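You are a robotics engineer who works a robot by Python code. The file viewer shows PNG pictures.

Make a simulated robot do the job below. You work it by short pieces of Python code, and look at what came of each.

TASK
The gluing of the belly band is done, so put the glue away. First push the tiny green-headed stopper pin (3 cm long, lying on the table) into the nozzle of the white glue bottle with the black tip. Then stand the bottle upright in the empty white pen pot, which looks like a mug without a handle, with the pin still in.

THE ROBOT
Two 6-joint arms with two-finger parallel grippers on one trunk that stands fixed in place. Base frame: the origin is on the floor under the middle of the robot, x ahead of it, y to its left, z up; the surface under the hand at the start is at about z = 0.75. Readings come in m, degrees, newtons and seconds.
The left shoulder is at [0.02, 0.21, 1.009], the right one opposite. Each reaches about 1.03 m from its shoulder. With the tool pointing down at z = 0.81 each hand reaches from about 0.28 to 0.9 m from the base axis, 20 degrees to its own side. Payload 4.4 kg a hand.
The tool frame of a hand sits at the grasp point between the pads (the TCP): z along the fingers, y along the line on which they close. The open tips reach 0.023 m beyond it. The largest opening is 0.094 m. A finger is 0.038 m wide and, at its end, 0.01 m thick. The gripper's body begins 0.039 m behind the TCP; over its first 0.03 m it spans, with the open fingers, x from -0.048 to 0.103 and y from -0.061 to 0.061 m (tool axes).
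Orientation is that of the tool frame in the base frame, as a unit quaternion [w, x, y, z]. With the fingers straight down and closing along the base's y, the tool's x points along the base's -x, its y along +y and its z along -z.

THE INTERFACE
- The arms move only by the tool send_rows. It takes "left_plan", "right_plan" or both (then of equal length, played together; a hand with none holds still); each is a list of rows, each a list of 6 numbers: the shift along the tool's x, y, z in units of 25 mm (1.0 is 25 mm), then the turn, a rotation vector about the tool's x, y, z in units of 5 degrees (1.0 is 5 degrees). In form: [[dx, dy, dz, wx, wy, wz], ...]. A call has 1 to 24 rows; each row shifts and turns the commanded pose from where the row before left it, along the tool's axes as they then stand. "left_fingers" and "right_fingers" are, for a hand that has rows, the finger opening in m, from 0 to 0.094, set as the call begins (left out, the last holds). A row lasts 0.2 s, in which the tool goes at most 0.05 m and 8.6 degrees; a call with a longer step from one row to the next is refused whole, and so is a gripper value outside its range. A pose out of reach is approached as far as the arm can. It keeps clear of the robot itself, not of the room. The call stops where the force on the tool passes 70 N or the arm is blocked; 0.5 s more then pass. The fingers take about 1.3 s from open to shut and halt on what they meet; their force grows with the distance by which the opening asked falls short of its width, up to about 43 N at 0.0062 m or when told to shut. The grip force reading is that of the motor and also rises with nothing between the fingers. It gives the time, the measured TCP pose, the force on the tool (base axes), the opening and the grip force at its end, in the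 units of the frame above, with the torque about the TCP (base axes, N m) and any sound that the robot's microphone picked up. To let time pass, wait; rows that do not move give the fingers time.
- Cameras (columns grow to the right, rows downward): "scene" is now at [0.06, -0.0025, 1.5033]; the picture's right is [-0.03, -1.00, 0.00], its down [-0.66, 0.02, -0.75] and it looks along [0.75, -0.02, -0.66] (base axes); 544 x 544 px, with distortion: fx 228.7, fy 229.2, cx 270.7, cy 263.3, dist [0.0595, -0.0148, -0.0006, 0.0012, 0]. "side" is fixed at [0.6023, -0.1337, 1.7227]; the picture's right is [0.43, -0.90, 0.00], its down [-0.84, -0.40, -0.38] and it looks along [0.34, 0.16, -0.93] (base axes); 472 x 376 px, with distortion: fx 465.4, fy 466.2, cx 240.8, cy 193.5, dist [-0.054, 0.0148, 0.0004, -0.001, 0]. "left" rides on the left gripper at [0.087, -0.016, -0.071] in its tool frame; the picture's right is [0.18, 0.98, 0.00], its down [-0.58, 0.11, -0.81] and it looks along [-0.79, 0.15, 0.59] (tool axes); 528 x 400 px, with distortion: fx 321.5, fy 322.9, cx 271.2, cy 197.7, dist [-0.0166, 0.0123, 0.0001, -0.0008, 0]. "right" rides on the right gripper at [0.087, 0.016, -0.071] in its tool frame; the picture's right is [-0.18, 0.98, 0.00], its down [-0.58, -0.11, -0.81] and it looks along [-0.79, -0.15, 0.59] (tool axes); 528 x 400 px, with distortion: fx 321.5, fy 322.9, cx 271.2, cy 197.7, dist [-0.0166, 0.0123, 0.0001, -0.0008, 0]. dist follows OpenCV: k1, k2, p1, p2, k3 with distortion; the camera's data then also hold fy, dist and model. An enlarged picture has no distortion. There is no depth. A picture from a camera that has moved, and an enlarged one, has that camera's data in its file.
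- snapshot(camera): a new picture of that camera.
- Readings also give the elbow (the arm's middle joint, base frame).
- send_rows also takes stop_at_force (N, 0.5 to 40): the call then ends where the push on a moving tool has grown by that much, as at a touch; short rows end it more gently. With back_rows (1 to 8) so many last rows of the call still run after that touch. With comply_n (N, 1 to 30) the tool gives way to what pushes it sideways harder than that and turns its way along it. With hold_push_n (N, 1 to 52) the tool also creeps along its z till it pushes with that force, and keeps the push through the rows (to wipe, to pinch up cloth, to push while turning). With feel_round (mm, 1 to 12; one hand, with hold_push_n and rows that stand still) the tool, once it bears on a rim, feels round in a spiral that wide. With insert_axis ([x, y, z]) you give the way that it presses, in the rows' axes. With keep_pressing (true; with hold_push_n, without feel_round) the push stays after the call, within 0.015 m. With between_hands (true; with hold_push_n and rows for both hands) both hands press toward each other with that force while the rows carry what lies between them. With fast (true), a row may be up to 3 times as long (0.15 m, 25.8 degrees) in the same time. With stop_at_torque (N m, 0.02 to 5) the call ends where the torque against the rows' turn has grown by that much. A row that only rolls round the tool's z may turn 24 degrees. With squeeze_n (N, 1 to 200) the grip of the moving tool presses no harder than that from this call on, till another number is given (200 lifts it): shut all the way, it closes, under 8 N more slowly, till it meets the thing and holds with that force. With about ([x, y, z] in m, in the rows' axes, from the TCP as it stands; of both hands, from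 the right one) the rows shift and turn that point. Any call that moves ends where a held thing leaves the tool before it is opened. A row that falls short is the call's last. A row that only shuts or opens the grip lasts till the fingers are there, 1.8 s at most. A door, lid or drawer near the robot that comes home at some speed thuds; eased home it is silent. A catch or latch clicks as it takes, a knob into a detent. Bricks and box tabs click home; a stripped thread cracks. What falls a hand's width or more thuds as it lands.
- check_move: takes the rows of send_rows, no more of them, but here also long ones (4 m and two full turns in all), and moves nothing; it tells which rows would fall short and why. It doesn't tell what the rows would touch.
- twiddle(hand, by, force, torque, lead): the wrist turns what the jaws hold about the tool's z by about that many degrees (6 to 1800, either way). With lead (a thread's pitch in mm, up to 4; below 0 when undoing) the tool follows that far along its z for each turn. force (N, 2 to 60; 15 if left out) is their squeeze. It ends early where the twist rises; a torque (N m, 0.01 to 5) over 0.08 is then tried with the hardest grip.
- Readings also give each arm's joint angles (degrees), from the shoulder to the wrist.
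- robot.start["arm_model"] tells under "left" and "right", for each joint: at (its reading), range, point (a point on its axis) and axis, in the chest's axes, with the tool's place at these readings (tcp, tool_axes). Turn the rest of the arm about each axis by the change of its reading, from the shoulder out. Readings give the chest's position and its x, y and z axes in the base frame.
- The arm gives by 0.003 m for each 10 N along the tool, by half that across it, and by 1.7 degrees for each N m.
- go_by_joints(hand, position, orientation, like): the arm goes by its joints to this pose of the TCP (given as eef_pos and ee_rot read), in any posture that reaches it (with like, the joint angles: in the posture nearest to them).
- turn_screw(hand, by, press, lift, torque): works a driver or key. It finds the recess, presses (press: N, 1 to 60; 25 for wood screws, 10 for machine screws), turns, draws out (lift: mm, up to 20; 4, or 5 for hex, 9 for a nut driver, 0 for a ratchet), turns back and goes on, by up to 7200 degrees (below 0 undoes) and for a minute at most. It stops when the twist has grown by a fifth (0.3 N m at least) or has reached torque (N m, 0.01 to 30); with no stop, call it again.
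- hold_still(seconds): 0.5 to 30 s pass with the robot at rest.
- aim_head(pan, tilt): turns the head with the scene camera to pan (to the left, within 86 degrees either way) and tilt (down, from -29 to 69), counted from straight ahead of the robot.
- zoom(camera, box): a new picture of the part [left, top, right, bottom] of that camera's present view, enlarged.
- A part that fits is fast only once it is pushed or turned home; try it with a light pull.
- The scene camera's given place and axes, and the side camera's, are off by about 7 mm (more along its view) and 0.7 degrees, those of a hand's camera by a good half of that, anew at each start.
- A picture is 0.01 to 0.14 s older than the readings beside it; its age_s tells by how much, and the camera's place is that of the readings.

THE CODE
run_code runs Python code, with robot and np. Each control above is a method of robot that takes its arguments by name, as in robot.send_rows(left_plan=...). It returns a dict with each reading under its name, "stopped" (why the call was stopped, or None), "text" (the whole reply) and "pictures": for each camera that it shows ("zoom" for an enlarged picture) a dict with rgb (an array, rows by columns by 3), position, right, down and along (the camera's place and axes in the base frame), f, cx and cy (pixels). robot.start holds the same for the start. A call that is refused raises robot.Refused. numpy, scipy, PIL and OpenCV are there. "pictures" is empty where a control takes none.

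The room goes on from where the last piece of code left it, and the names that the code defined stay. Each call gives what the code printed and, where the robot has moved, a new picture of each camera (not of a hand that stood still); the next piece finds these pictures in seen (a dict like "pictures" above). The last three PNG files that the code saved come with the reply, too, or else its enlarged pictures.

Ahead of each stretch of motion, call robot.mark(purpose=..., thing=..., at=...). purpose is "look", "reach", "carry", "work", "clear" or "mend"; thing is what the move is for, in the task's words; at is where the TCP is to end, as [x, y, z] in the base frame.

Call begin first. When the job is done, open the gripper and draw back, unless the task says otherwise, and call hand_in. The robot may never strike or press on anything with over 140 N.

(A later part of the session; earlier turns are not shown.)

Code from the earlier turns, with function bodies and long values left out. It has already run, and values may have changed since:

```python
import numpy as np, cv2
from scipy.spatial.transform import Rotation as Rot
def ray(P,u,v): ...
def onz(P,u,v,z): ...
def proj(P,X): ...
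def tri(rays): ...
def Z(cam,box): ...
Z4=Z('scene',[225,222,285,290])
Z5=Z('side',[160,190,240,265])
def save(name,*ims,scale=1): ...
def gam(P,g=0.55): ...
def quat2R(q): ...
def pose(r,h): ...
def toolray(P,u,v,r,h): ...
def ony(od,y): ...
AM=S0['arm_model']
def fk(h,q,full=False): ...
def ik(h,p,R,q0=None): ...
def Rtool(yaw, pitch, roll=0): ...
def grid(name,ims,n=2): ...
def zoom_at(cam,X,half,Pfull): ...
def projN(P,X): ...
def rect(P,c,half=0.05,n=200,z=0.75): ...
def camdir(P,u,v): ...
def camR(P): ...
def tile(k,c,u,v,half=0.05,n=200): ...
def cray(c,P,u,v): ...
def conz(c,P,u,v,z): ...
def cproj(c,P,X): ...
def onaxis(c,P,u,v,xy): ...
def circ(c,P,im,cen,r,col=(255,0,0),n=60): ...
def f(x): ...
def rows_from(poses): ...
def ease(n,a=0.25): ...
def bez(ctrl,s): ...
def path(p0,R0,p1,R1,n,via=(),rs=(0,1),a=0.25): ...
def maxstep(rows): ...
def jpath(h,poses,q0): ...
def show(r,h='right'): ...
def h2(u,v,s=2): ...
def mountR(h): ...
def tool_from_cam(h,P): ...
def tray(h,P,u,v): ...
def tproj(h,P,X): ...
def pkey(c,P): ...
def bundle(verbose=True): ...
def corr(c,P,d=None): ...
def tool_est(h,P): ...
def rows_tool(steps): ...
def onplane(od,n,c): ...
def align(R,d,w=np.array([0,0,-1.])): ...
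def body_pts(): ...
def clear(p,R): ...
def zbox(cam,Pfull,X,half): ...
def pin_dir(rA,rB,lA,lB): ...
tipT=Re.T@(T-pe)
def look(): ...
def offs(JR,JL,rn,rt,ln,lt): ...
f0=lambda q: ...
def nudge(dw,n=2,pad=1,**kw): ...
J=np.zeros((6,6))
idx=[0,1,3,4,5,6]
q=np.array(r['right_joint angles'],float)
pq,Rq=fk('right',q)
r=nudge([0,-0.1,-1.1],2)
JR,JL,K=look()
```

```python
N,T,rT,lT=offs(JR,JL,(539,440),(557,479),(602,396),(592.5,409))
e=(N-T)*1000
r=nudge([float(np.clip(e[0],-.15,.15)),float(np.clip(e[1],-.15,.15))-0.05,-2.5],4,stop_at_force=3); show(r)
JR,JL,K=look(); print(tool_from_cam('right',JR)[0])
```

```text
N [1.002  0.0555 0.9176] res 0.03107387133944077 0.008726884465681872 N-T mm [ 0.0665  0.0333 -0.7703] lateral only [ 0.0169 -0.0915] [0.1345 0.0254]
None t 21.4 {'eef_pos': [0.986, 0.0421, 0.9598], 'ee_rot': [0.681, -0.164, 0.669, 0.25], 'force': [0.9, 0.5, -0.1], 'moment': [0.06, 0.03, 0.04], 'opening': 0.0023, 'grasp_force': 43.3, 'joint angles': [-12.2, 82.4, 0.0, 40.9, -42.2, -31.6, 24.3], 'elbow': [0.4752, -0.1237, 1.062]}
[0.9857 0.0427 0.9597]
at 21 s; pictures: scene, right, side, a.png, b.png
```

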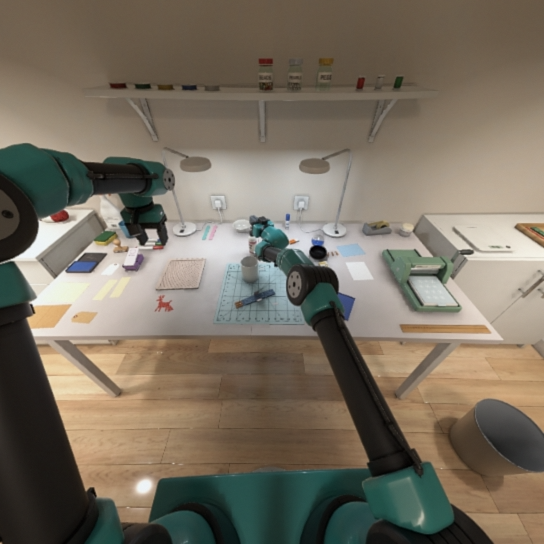

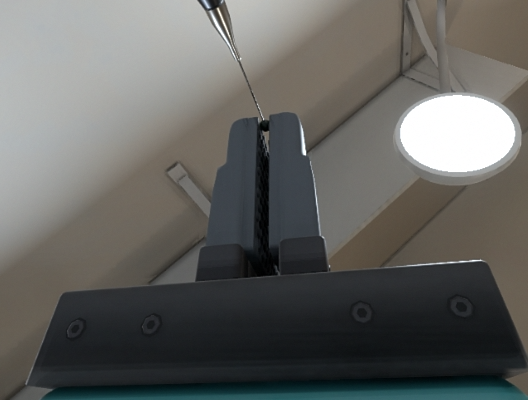

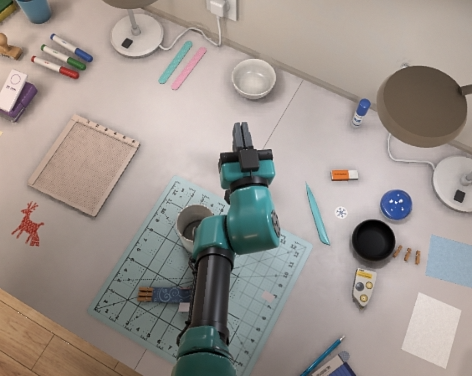

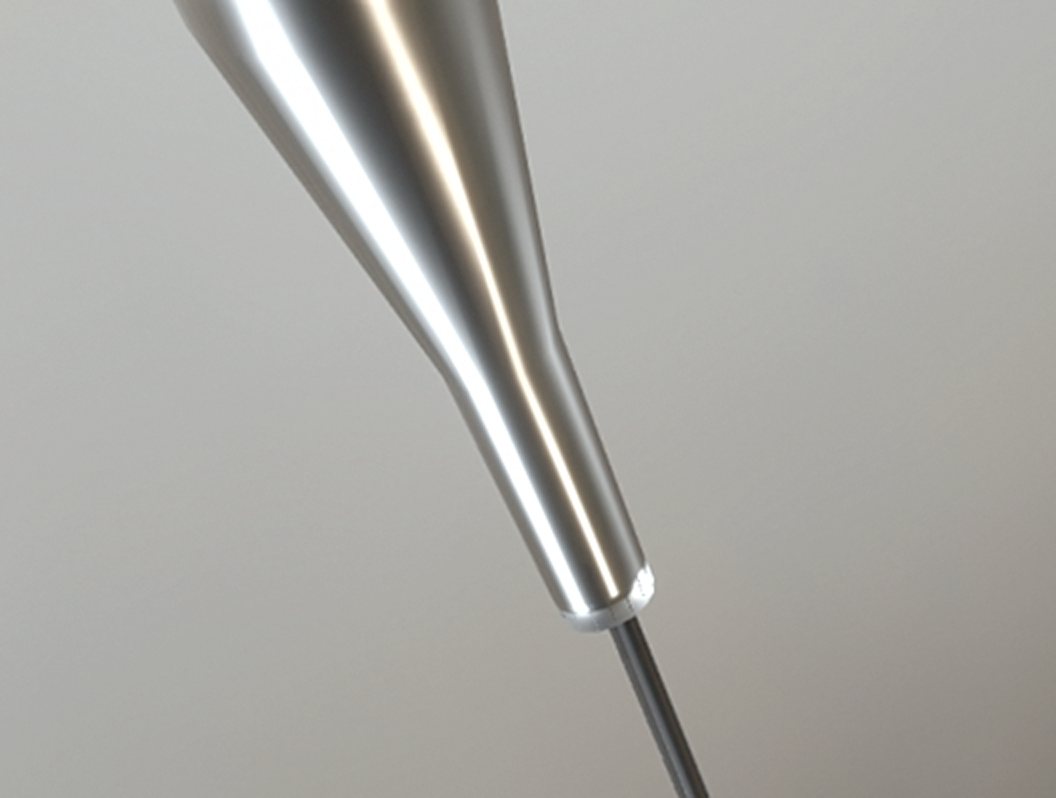

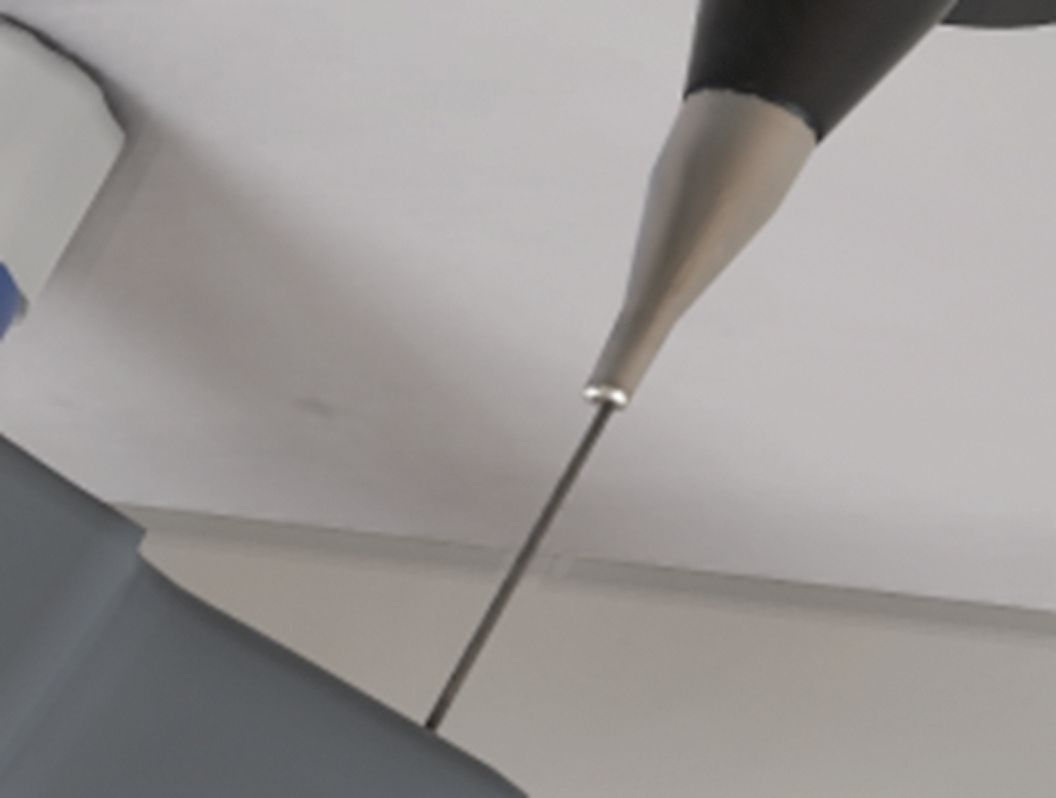

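```python
rT=cray('right',JR,*h2(622,622)); lT=cray('left',JL,*h2(609,403))
d=pin_dir(rT,cray('right',K,*h2(395,477,1.5)),lT,cray('left',JL,*h2(432,726))); print('pin dir',np.degrees(d[:2]))
lat=d[:2]*27*0.45+np.array([-0.15,-0.1]); print(lat)
r=nudge([float(lat[0]),float(lat[1]),-12],8,stop_at_force=6); show(r)
def look2():
    a=Z('right',[190,40,330,146]); b=Z('left',[5,180,60,222])
    save('a.png',gam(a,0.7),scale=2); save('b.png',gam(b,0.8),scale=2); return a,b
JR,JL=look2(); print(tool_from_cam('right',JR)[0])
```

```text
pin dir [-0.6502  1.2653]
[-0.2879  0.1683]
None t 23.4 {'eef_pos': [0.9873, 0.0426, 0.9488], 'ee_rot': [0.681, -0.163, 0.669, 0.249], 'force': [0.5, 0.2, 0.7], 'moment': [-0.02, -0.01, -0.01], 'opening': 0.0023, 'grasp_force': 43.5, 'joint angles': [-11.9, 83.3, 0.0, 40.5, -42.0, -32.2, 23.9], 'elbow': [0.4793, -0.1225, 1.0556]}
[0.9856 0.0419 0.948 ]
at 23 s; pictures: scene, right, side, a.png, b.png
```

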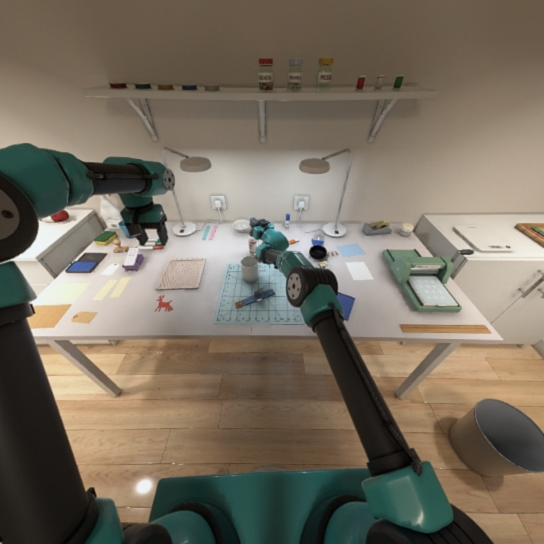

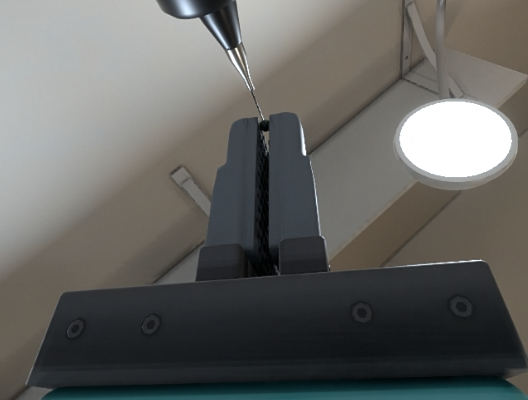

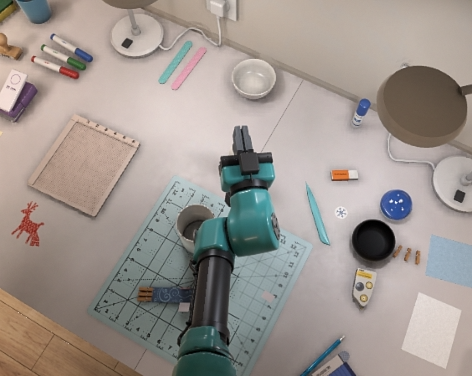

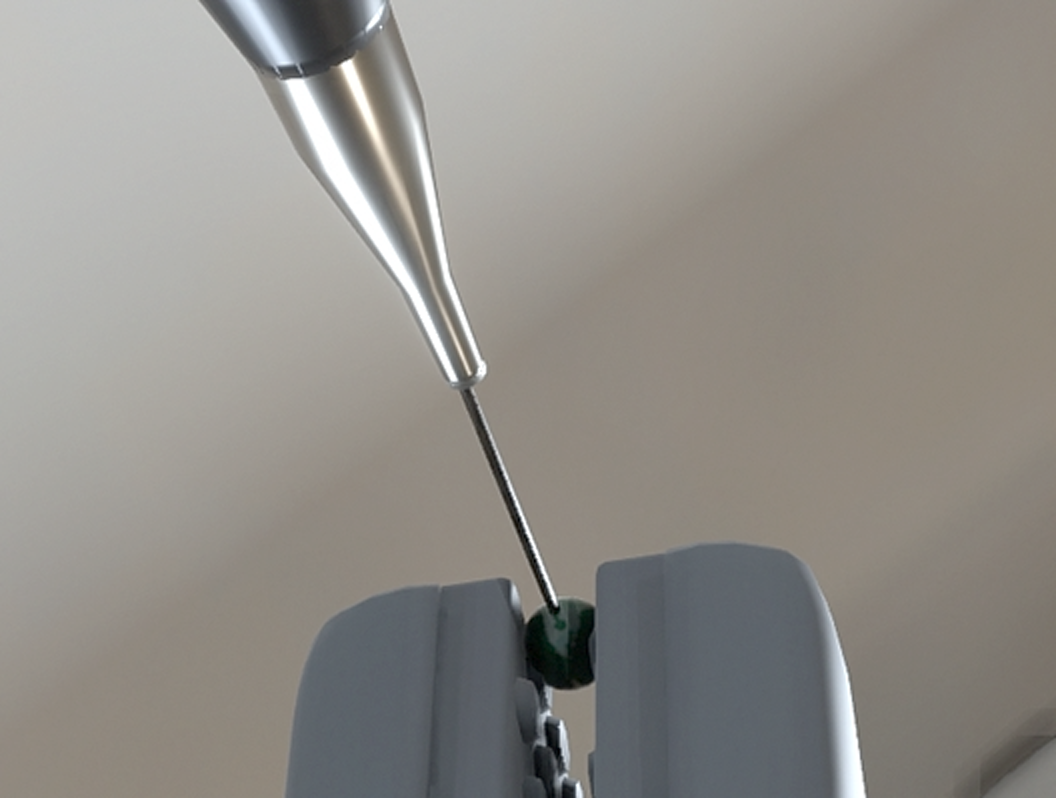

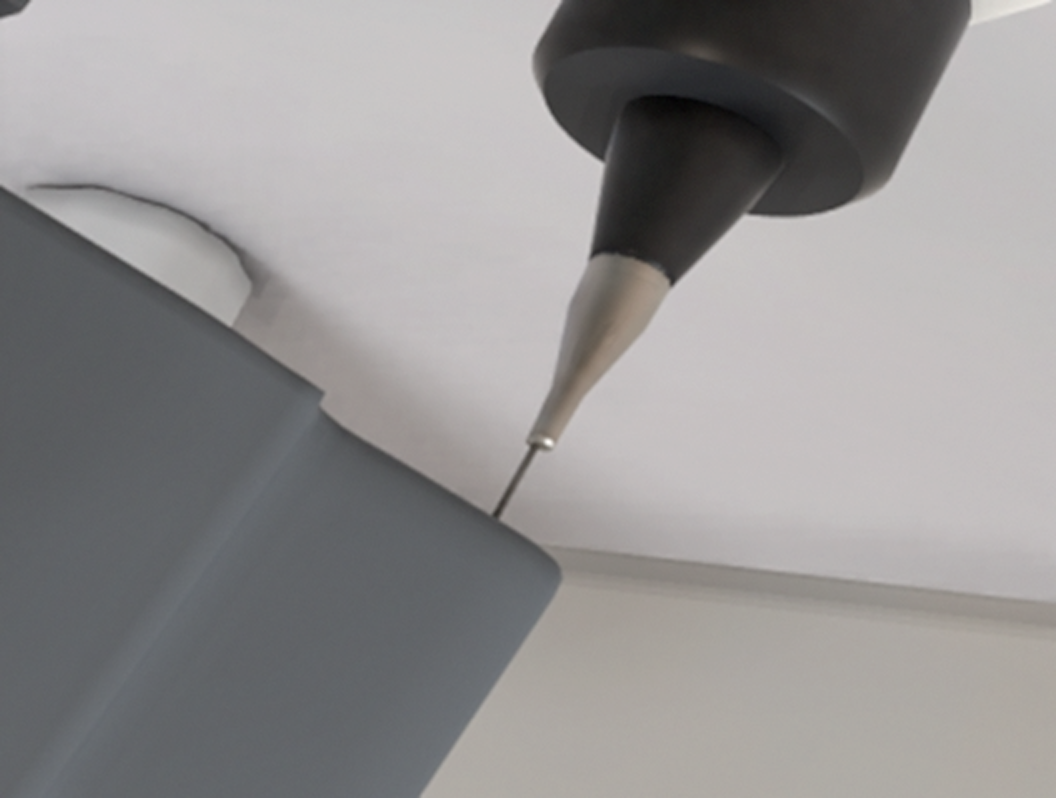

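```python
rN=cray('right',JR,*h2(467,375)); lN=cray('left',JL,*h2(541,443)); N,e=tri([rN,lN]); print(N,e)
pe,Re=tool_from_cam('right',JR)
nT=onplane(tray('right',JR,*h2(467,375)),np.array([0,0,1.]),0.0205); hT2=onplane(tray('right',JR,*h2(571,643)),np.array([0,0,1.]),0.0214)
print(nT,hT2,Re@(nT-hT2)*1000)
ytool=Re[:,1].copy(); ytool[2]=0; ytool/=np.linalg.norm(ytool); off=float((Re@(nT-hT2))@ytool); print(off)
lat=ytool*np.clip(off,-0.0008,0.0008)
steps=[Re.T@(np.array([0,0,-0.002])+lat/4)]*4+[Re.T@np.array([0,0,-0.001])]*2+[Re.T@np.array([0,0,-0.0006])]*9
r=robot.send_rows(right_plan=rows_tool(steps),stop_at_force=4); show(r); print([l for l in r['text'].split('\n') if 'sound' in l or 'hear' in l or 'click' in l])
JR,JL=look2(); print(tool_from_cam('right',JR)[0])
JR2=Z('right',[235,95,295,140]); save('c.png',gam(JR2,0.55),scale=2)
```

```text
[1.0017 0.0556 0.9175] [np.float64(0.00023760074270655582), np.float64(0.00023760074270663998)]
[ 0.0311 -0.0012  0.0205] [0.0152 0.0001 0.0214] [ -0.3374   0.3905 -15.9243]
0.0005126237540170962
stopped in row 4 (right hand): the force on the tool changed by as much as was asked; the commanded pose now lies on the row's line, as far along as the tool got t 24.8 {'eef_pos': [0.9865, 0.042, 0.9446], 'ee_rot': [0.681, -0.162, 0.669, 0.25], 'force': [-0.4, 0.4, -0.7], 'moment': [-0.02, 0.02, -0.01], 'opening': 0.0023, 'grasp_force': 43.0, 'joint angles': [-11.9, 83.5, 0.0, 40.3, -42.1, -32.3, 23.9], 'elbow': [0.4784, -0.1219, 1.0537]}
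[]
[0.9861 0.042  0.9447]
at 25 s; pictures: scene, right, side, a.png, b.png, c.png
```

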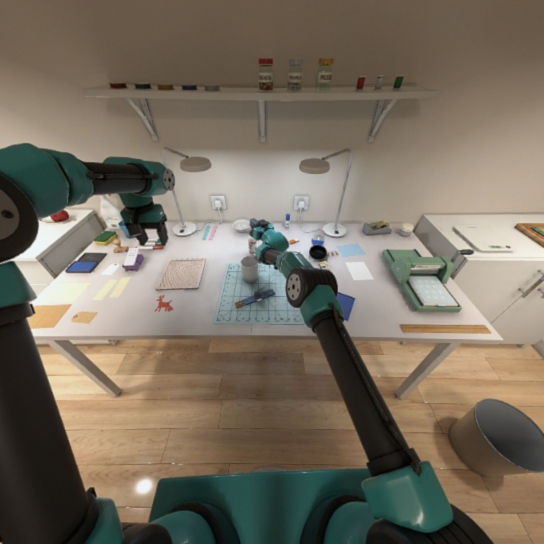

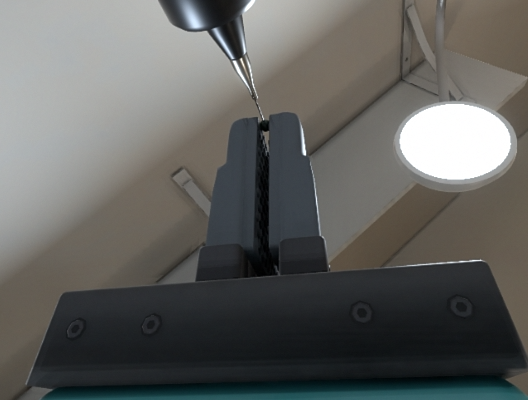

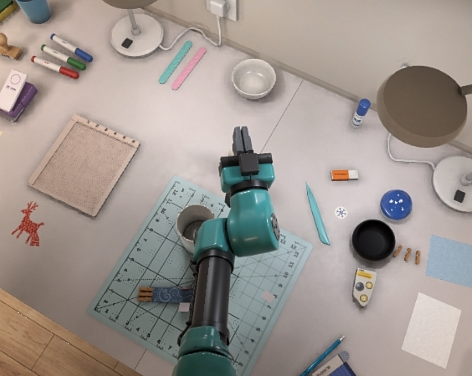

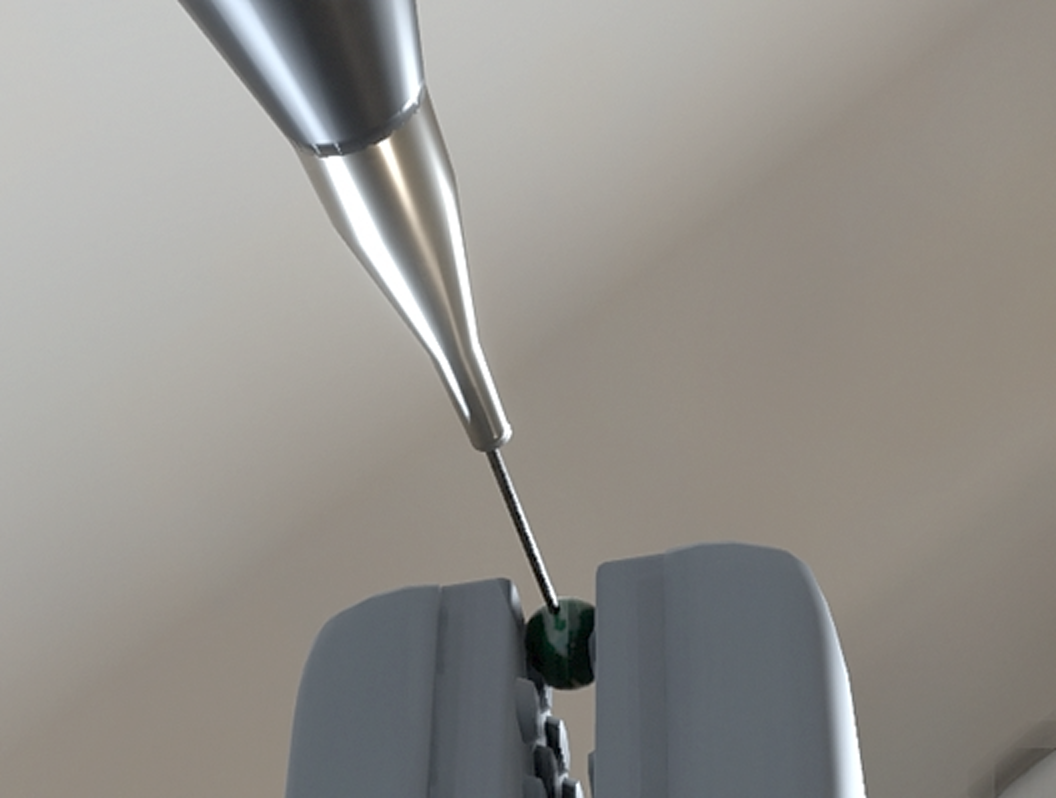

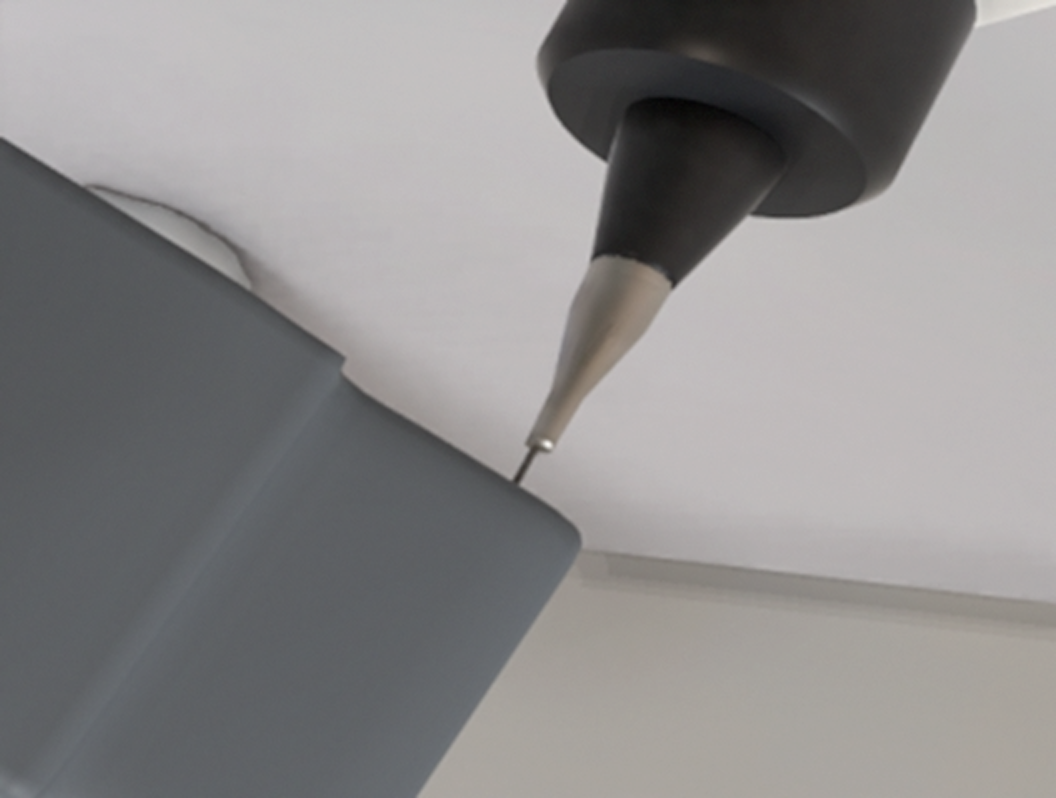

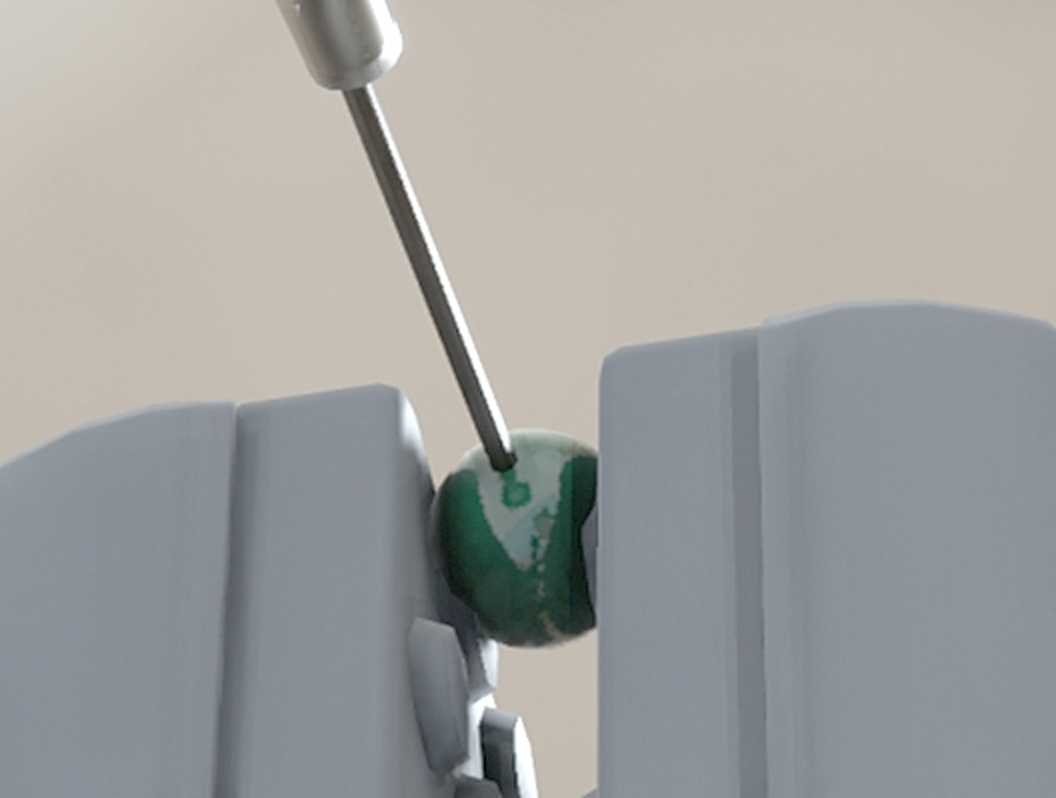

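```python
print(r['text'])
Z5b=Z('side',[160,190,240,265]); Z4b=Z('scene',[225,222,285,290])
save('a.png',Z5,Z5b,scale=1.4); save('b.png',Z4,Z4b,scale=1.3)
Lb=Z('left',[0,60,200,260]); save('c.png',gam(Lb,0.8),scale=2)
print(clear(*tool_from_cam('right',JR)))
```

```text
time_s: 24.8
left_eef_pos: [0.6534, 0.3329, 1.1111]
left_ee_rot: [-0.001, 0.0, 1.0, 0.0]
left_force: [-0.2, 0.3, -0.4]
left_moment: [0.0, -0.02, 0.01]
left_opening: 0.0498
left_grasp_force: 0.1
left_joint angles: [-4.1, 28.9, 0.0, 84.1, -21.4, 69.8, 12.0]
left_elbow: [0.2838, 0.3268, 1.3827]
right_eef_pos: [0.9865, 0.042, 0.9446]
right_ee_rot: [0.681, -0.162, 0.669, 0.25]
right_force: [-0.4, 0.4, -0.7]
right_moment: [-0.02, 0.02, -0.01]
right_opening: 0.0023
right_grasp_force: 43.0
right_joint angles: [-11.9, 83.5, 0.0, 40.3, -42.1, -32.3, 23.9]
right_elbow: [0.4784, -0.1219, 1.0537]
right joints allow a turn about the tool's z of: [140.0, -190.0]
chest position: [0.0003, 0.0006, 1.0086]
chest axes: [[1.0, 0.0, 0.0], [0.0, 1.0, 0.0], [0.0, 0.0, 1.0]]
head pan, tilt: [-1.6, 41.6]
stopped in row 4 (right hand): the force on the tool changed by as much as was asked; the commanded pose now lies on the row's line, as far along as the tool got
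(np.float64(0.0686586941961802), np.float64(0.022377926678546024))
at 25 s; pictures: a.png, b.png, c.png
```

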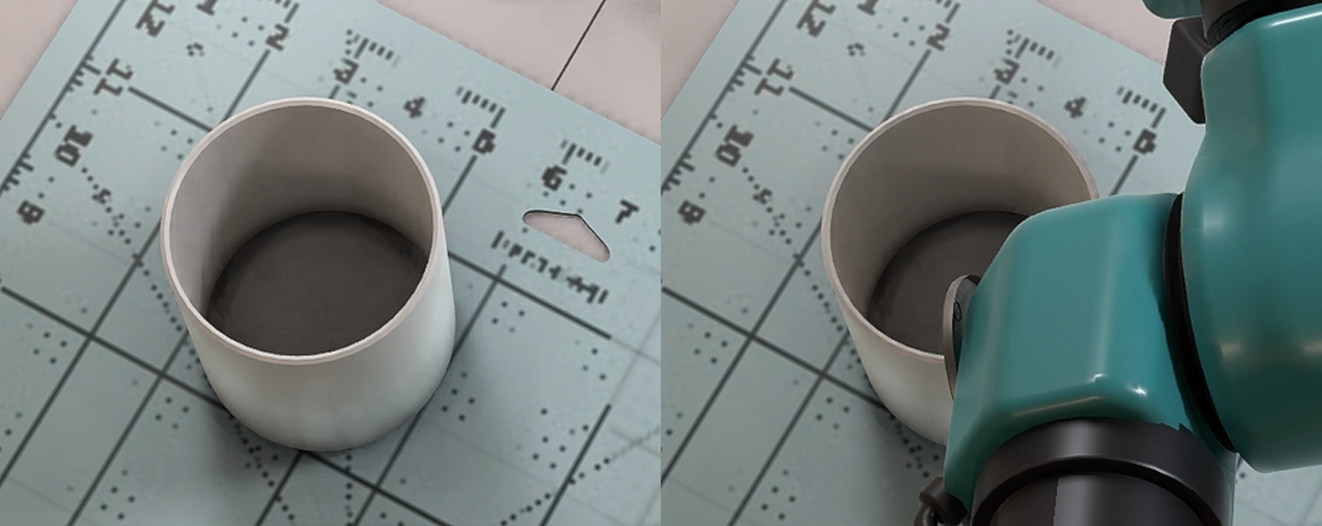

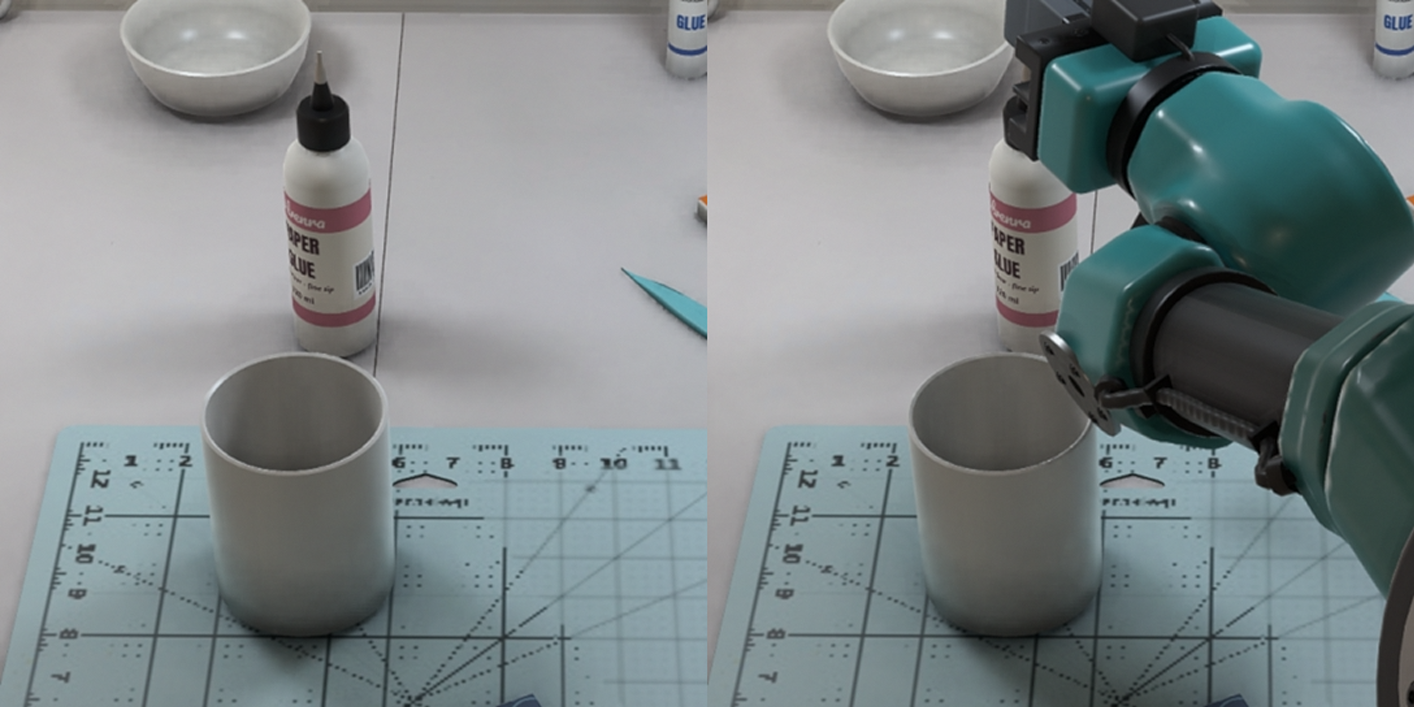

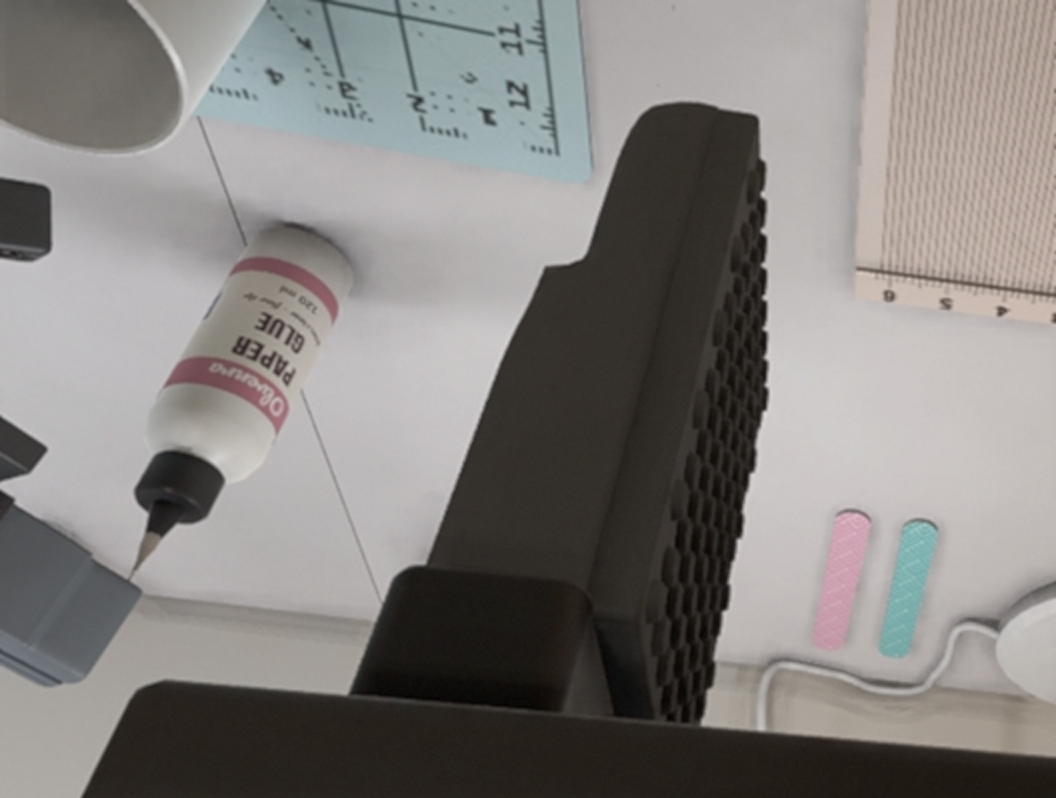

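```python
print(tri([cray('side',Z5b,210,239),cray('scene',Z4b,285,295)]))
q=np.array(r['right_joint angles']); P_,R_,pts=fk('right',q,True); print(np.array(pts))
def axes(h,q):
    m=AM[h]; R=np.eye(3); out=[]
    for i in range(7):
        a=np.array(m['axis'][i]); out.append(R@a)
        if np.linalg.norm(a)<0.5: continue
        R=R@Rot.from_rotvec(a/np.linalg.norm(a)*np.radians(q[i]-m['at'][i])).as_matrix()
    return out
ax=axes('right',q); print(ax[5],ax[4])
W1=Z('side',[180,195,250,260]); W2=Z('scene',[246,244,280,278])
ims=[]
for c,P in (('side',W1),('scene',W2)):
    im=gam(P,0.7).copy()
    for t in (0.06,0.07,0.08,0.09,0.10):
        u,v=cproj(c,P,pts[5]+ax[5]*t); cv2.circle(im,(int(u),int(v)),2,(255,0,0),-1)
    ims.append(im)
save('a.png',*ims,scale=1.5)
```

```text
(array([0.7856, 0.0358, 0.9032]), [np.float64(0.005439470969227441), np.float64(0.005439470969227457)])
[[ 0.0203 -0.1478  0.8409]
 [ 0.0203 -0.209   1.0086]
 [ 0.1567 -0.1874  1.0334]
 [ 0.4795 -0.1223  1.0533]
 [ 0.5982 -0.0879  1.0319]
 [ 0.8396 -0.0559  0.9364]
 [ 0.8976 -0.0169  0.9401]]
[-0.5179  0.8008 -0.3008] [ 0.8132  0.3517 -0.4637]
at 25 s; pictures: a.png
```

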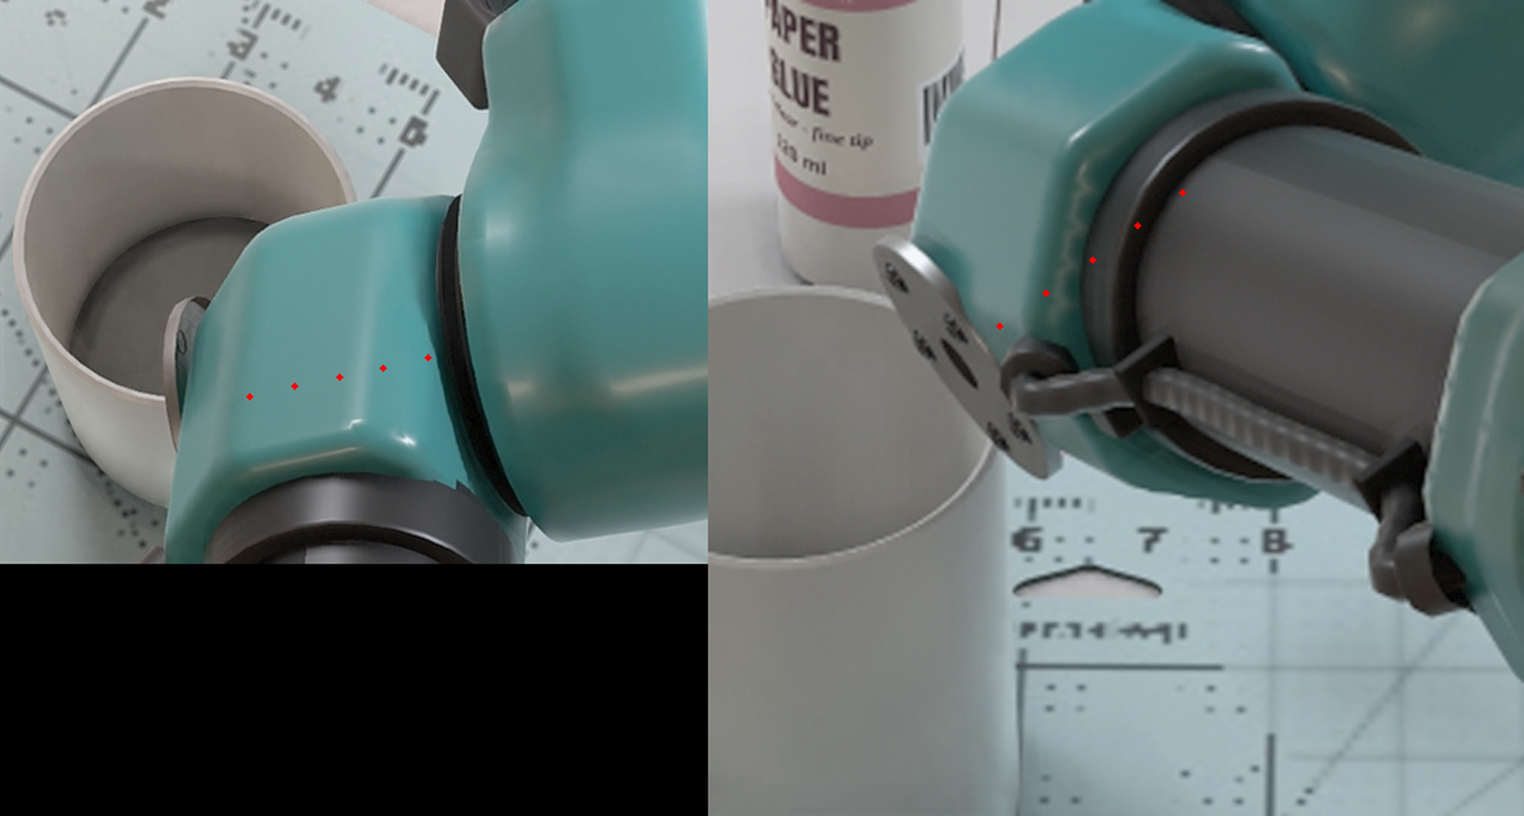

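```python
def depth(P,uv): 
    n=onplane(tray('right',P,*h2(*uv)),np.array([0,0,1.]),0.0207); return 29.1-np.linalg.norm(n-hT2)*1000
print('depth now',depth(JR,(492,438)))
D0=Z('right',[230,80,300,133])
r=nudge([0,0,-1.5],3,pad=3,stop_at_force=12); show(r)
D1=Z('right',[230,80,300,133]); JL=Z('left',[5,180,60,222])
save('a.png',gam(D0,0.6),gam(D1,0.6),scale=1.5); save('b.png',gam(JL,0.8),scale=2)
```

```text
depth now 16.592109223807505
None t 26.1 {'eef_pos': [0.9866, 0.042, 0.9445], 'ee_rot': [0.682, -0.163, 0.668, 0.249], 'force': [0.0, -0.2, 2.4], 'mean force': [-0.1, 0.18, 2.34], 'moment': [0.0, 0.0, 0.0], 'opening': 0.0023, 'grasp_force': 42.6, 'joint angles': [-11.9, 83.6, 0.0, 40.2, -42.0, -32.4, 23.9], 'elbow': [0.4787, -0.124, 1.0532]}
at 26 s; pictures: scene, side, a.png, b.png
```

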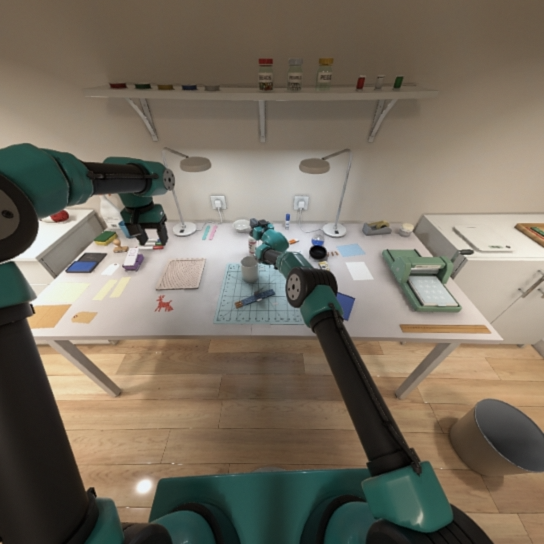

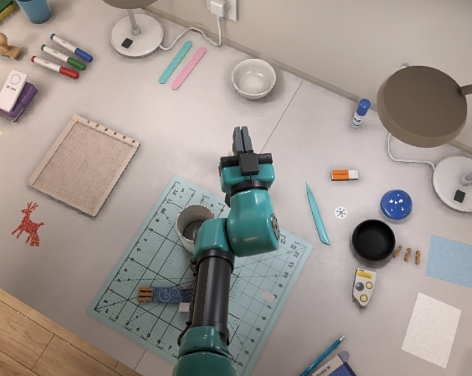

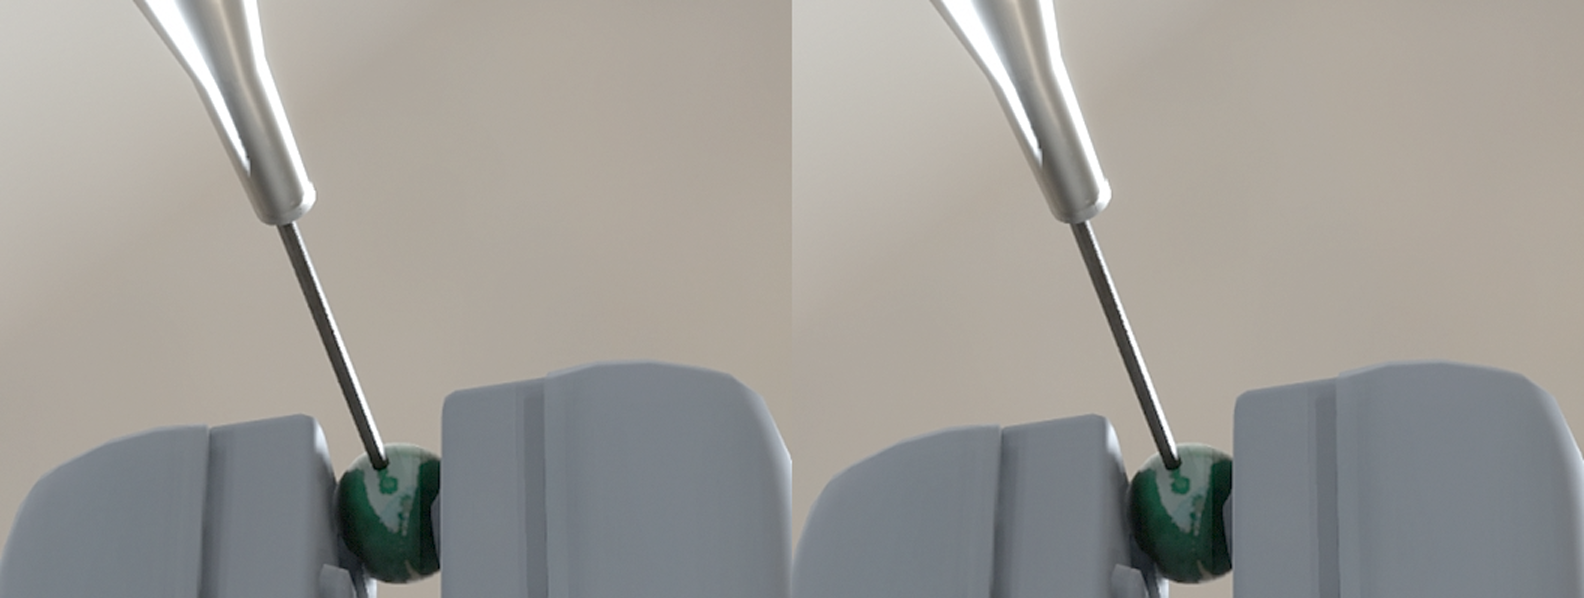

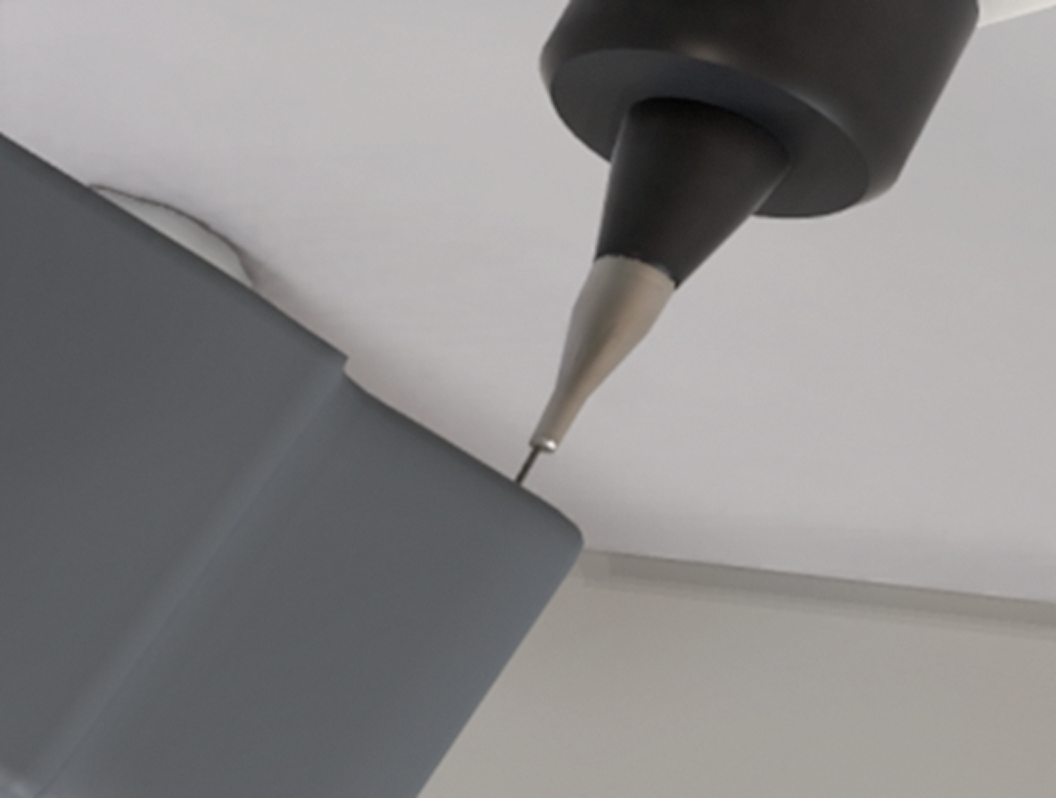

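```python
r=nudge([0,0,-2.2],4,pad=3,stop_at_force=10); show(r)
D2=Z('right',[230,80,300,133]); JL=Z('left',[5,180,60,222])
save('a.png',gam(D1,0.6),gam(D2,0.6),scale=1.5); save('b.png',gam(JL,0.8),scale=2)
print([k for k in r if not k.startswith(('left','right'))])
```

```text
None t 27.7 {'eef_pos': [0.9859, 0.0425, 0.9431], 'ee_rot': [0.682, -0.163, 0.668, 0.25], 'force': [-0.4, 0.3, 3.9], 'mean force': [-0.27, 0.0, 4.98], 'moment': [0.0, -0.08, 0.03], 'opening': 0.0023, 'grasp_force': 43.1, 'joint angles': [-11.8, 84.0, 0.0, 39.6, -42.3, -32.3, 24.1], 'elbow': [0.4786, -0.1227, 1.0507]}
['stopped', 'text', 'time_s', 'chest position', 'chest axes', 'head pan, tilt', 'pictures']
at 28 s; pictures: scene, side, a.png, b.png
```

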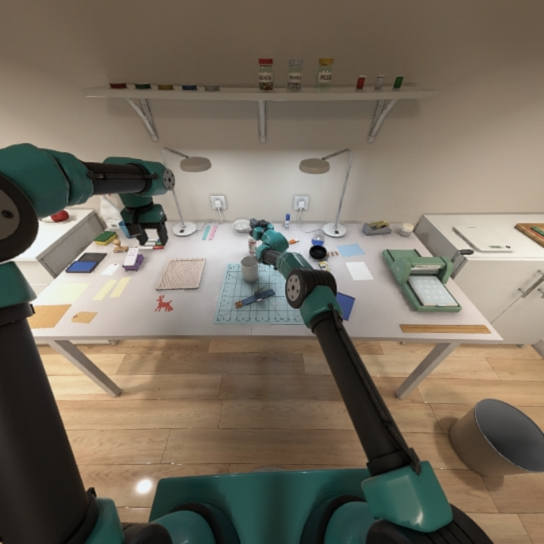

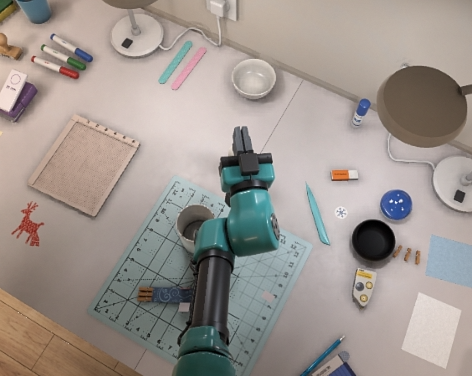

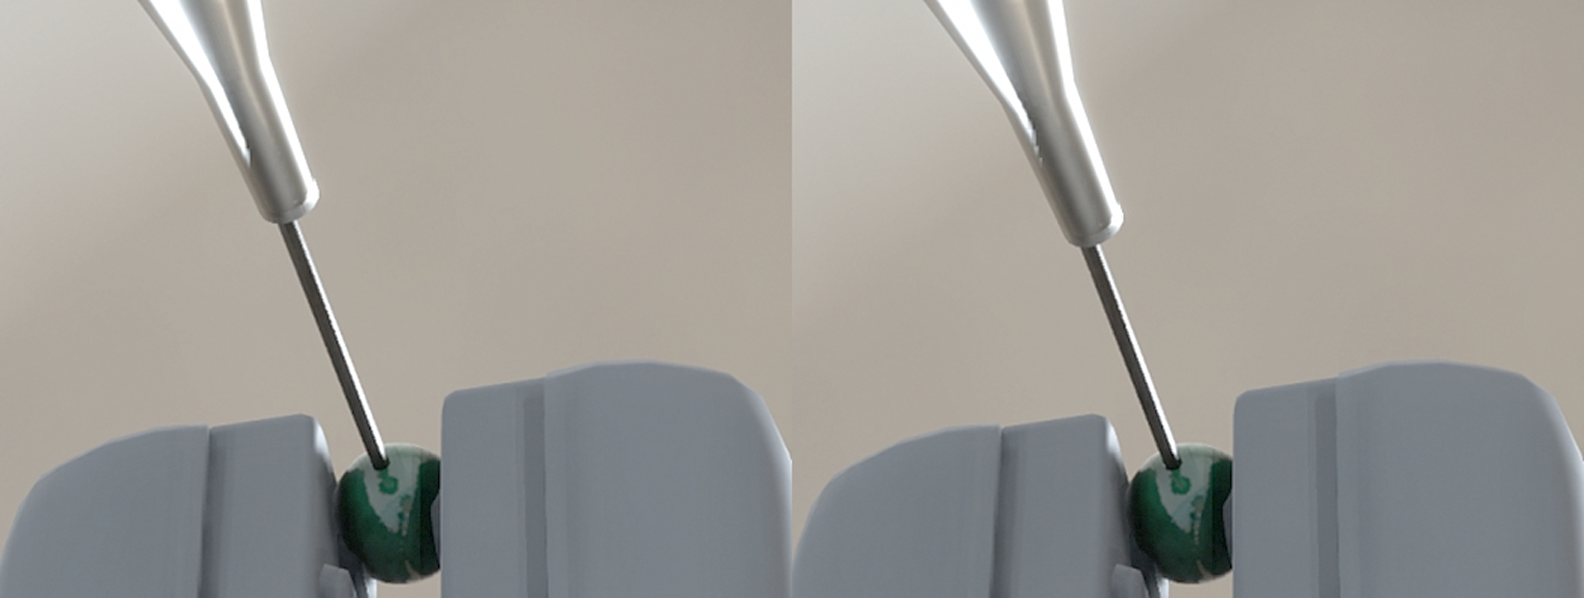

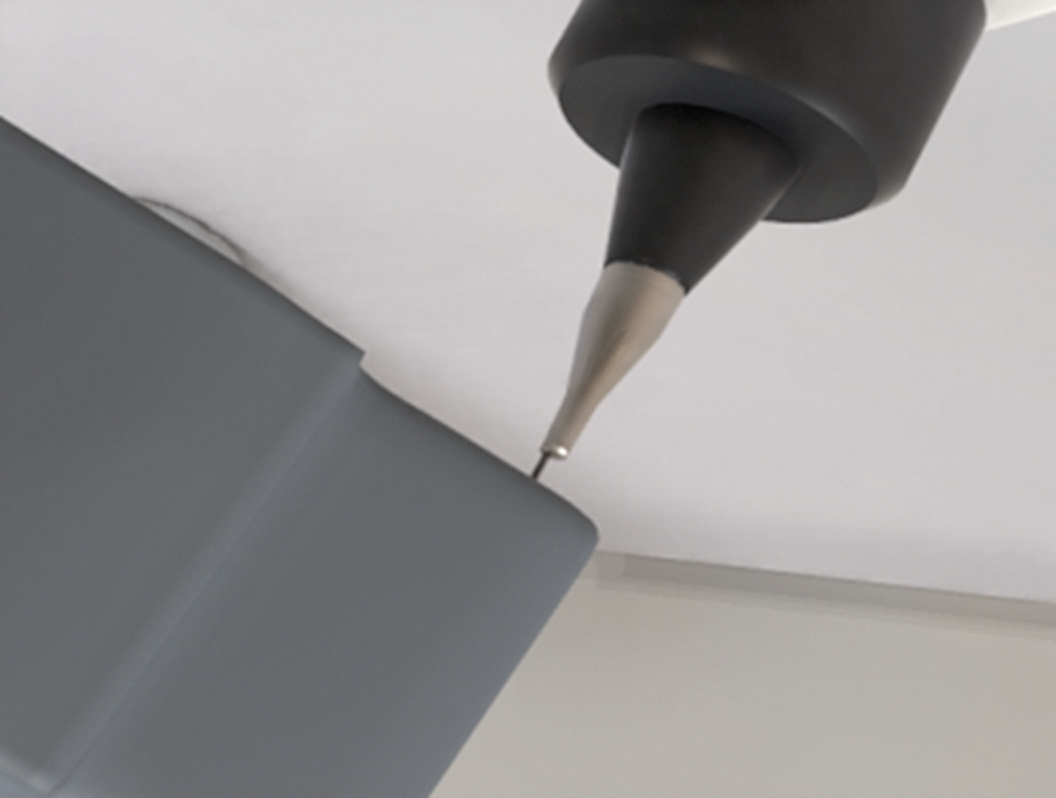

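```python
r=nudge([-0.5,-0.3,-3.5],6,pad=2,stop_at_force=8); show(r)
D3=Z('right',[230,80,300,133]); JL=Z('left',[5,180,60,222])
save('a.png',gam(D2,0.6),gam(D3,0.6),scale=1.5); save('b.png',gam(JL,0.8),scale=2)
print([k for k in r if not k.startswith(('left','right'))])
```

```text
None t 29.5 {'eef_pos': [0.9858, 0.0444, 0.9402], 'ee_rot': [0.683, -0.163, 0.667, 0.25], 'force': [0.5, 0.6, 5.9], 'mean force': [-0.84, -0.3, 7.48], 'moment': [-0.03, -0.12, -0.02], 'opening': 0.0027, 'grasp_force': 42.9, 'joint angles': [-11.8, 84.4, 0.0, 39.3, -42.3, -32.5, 24.0], 'elbow': [0.4811, -0.1221, 1.0469]}
['stopped', 'text', 'time_s', 'chest position', 'chest axes', 'head pan, tilt', 'pictures']
at 30 s; pictures: scene, right, side, a.png, b.png
```

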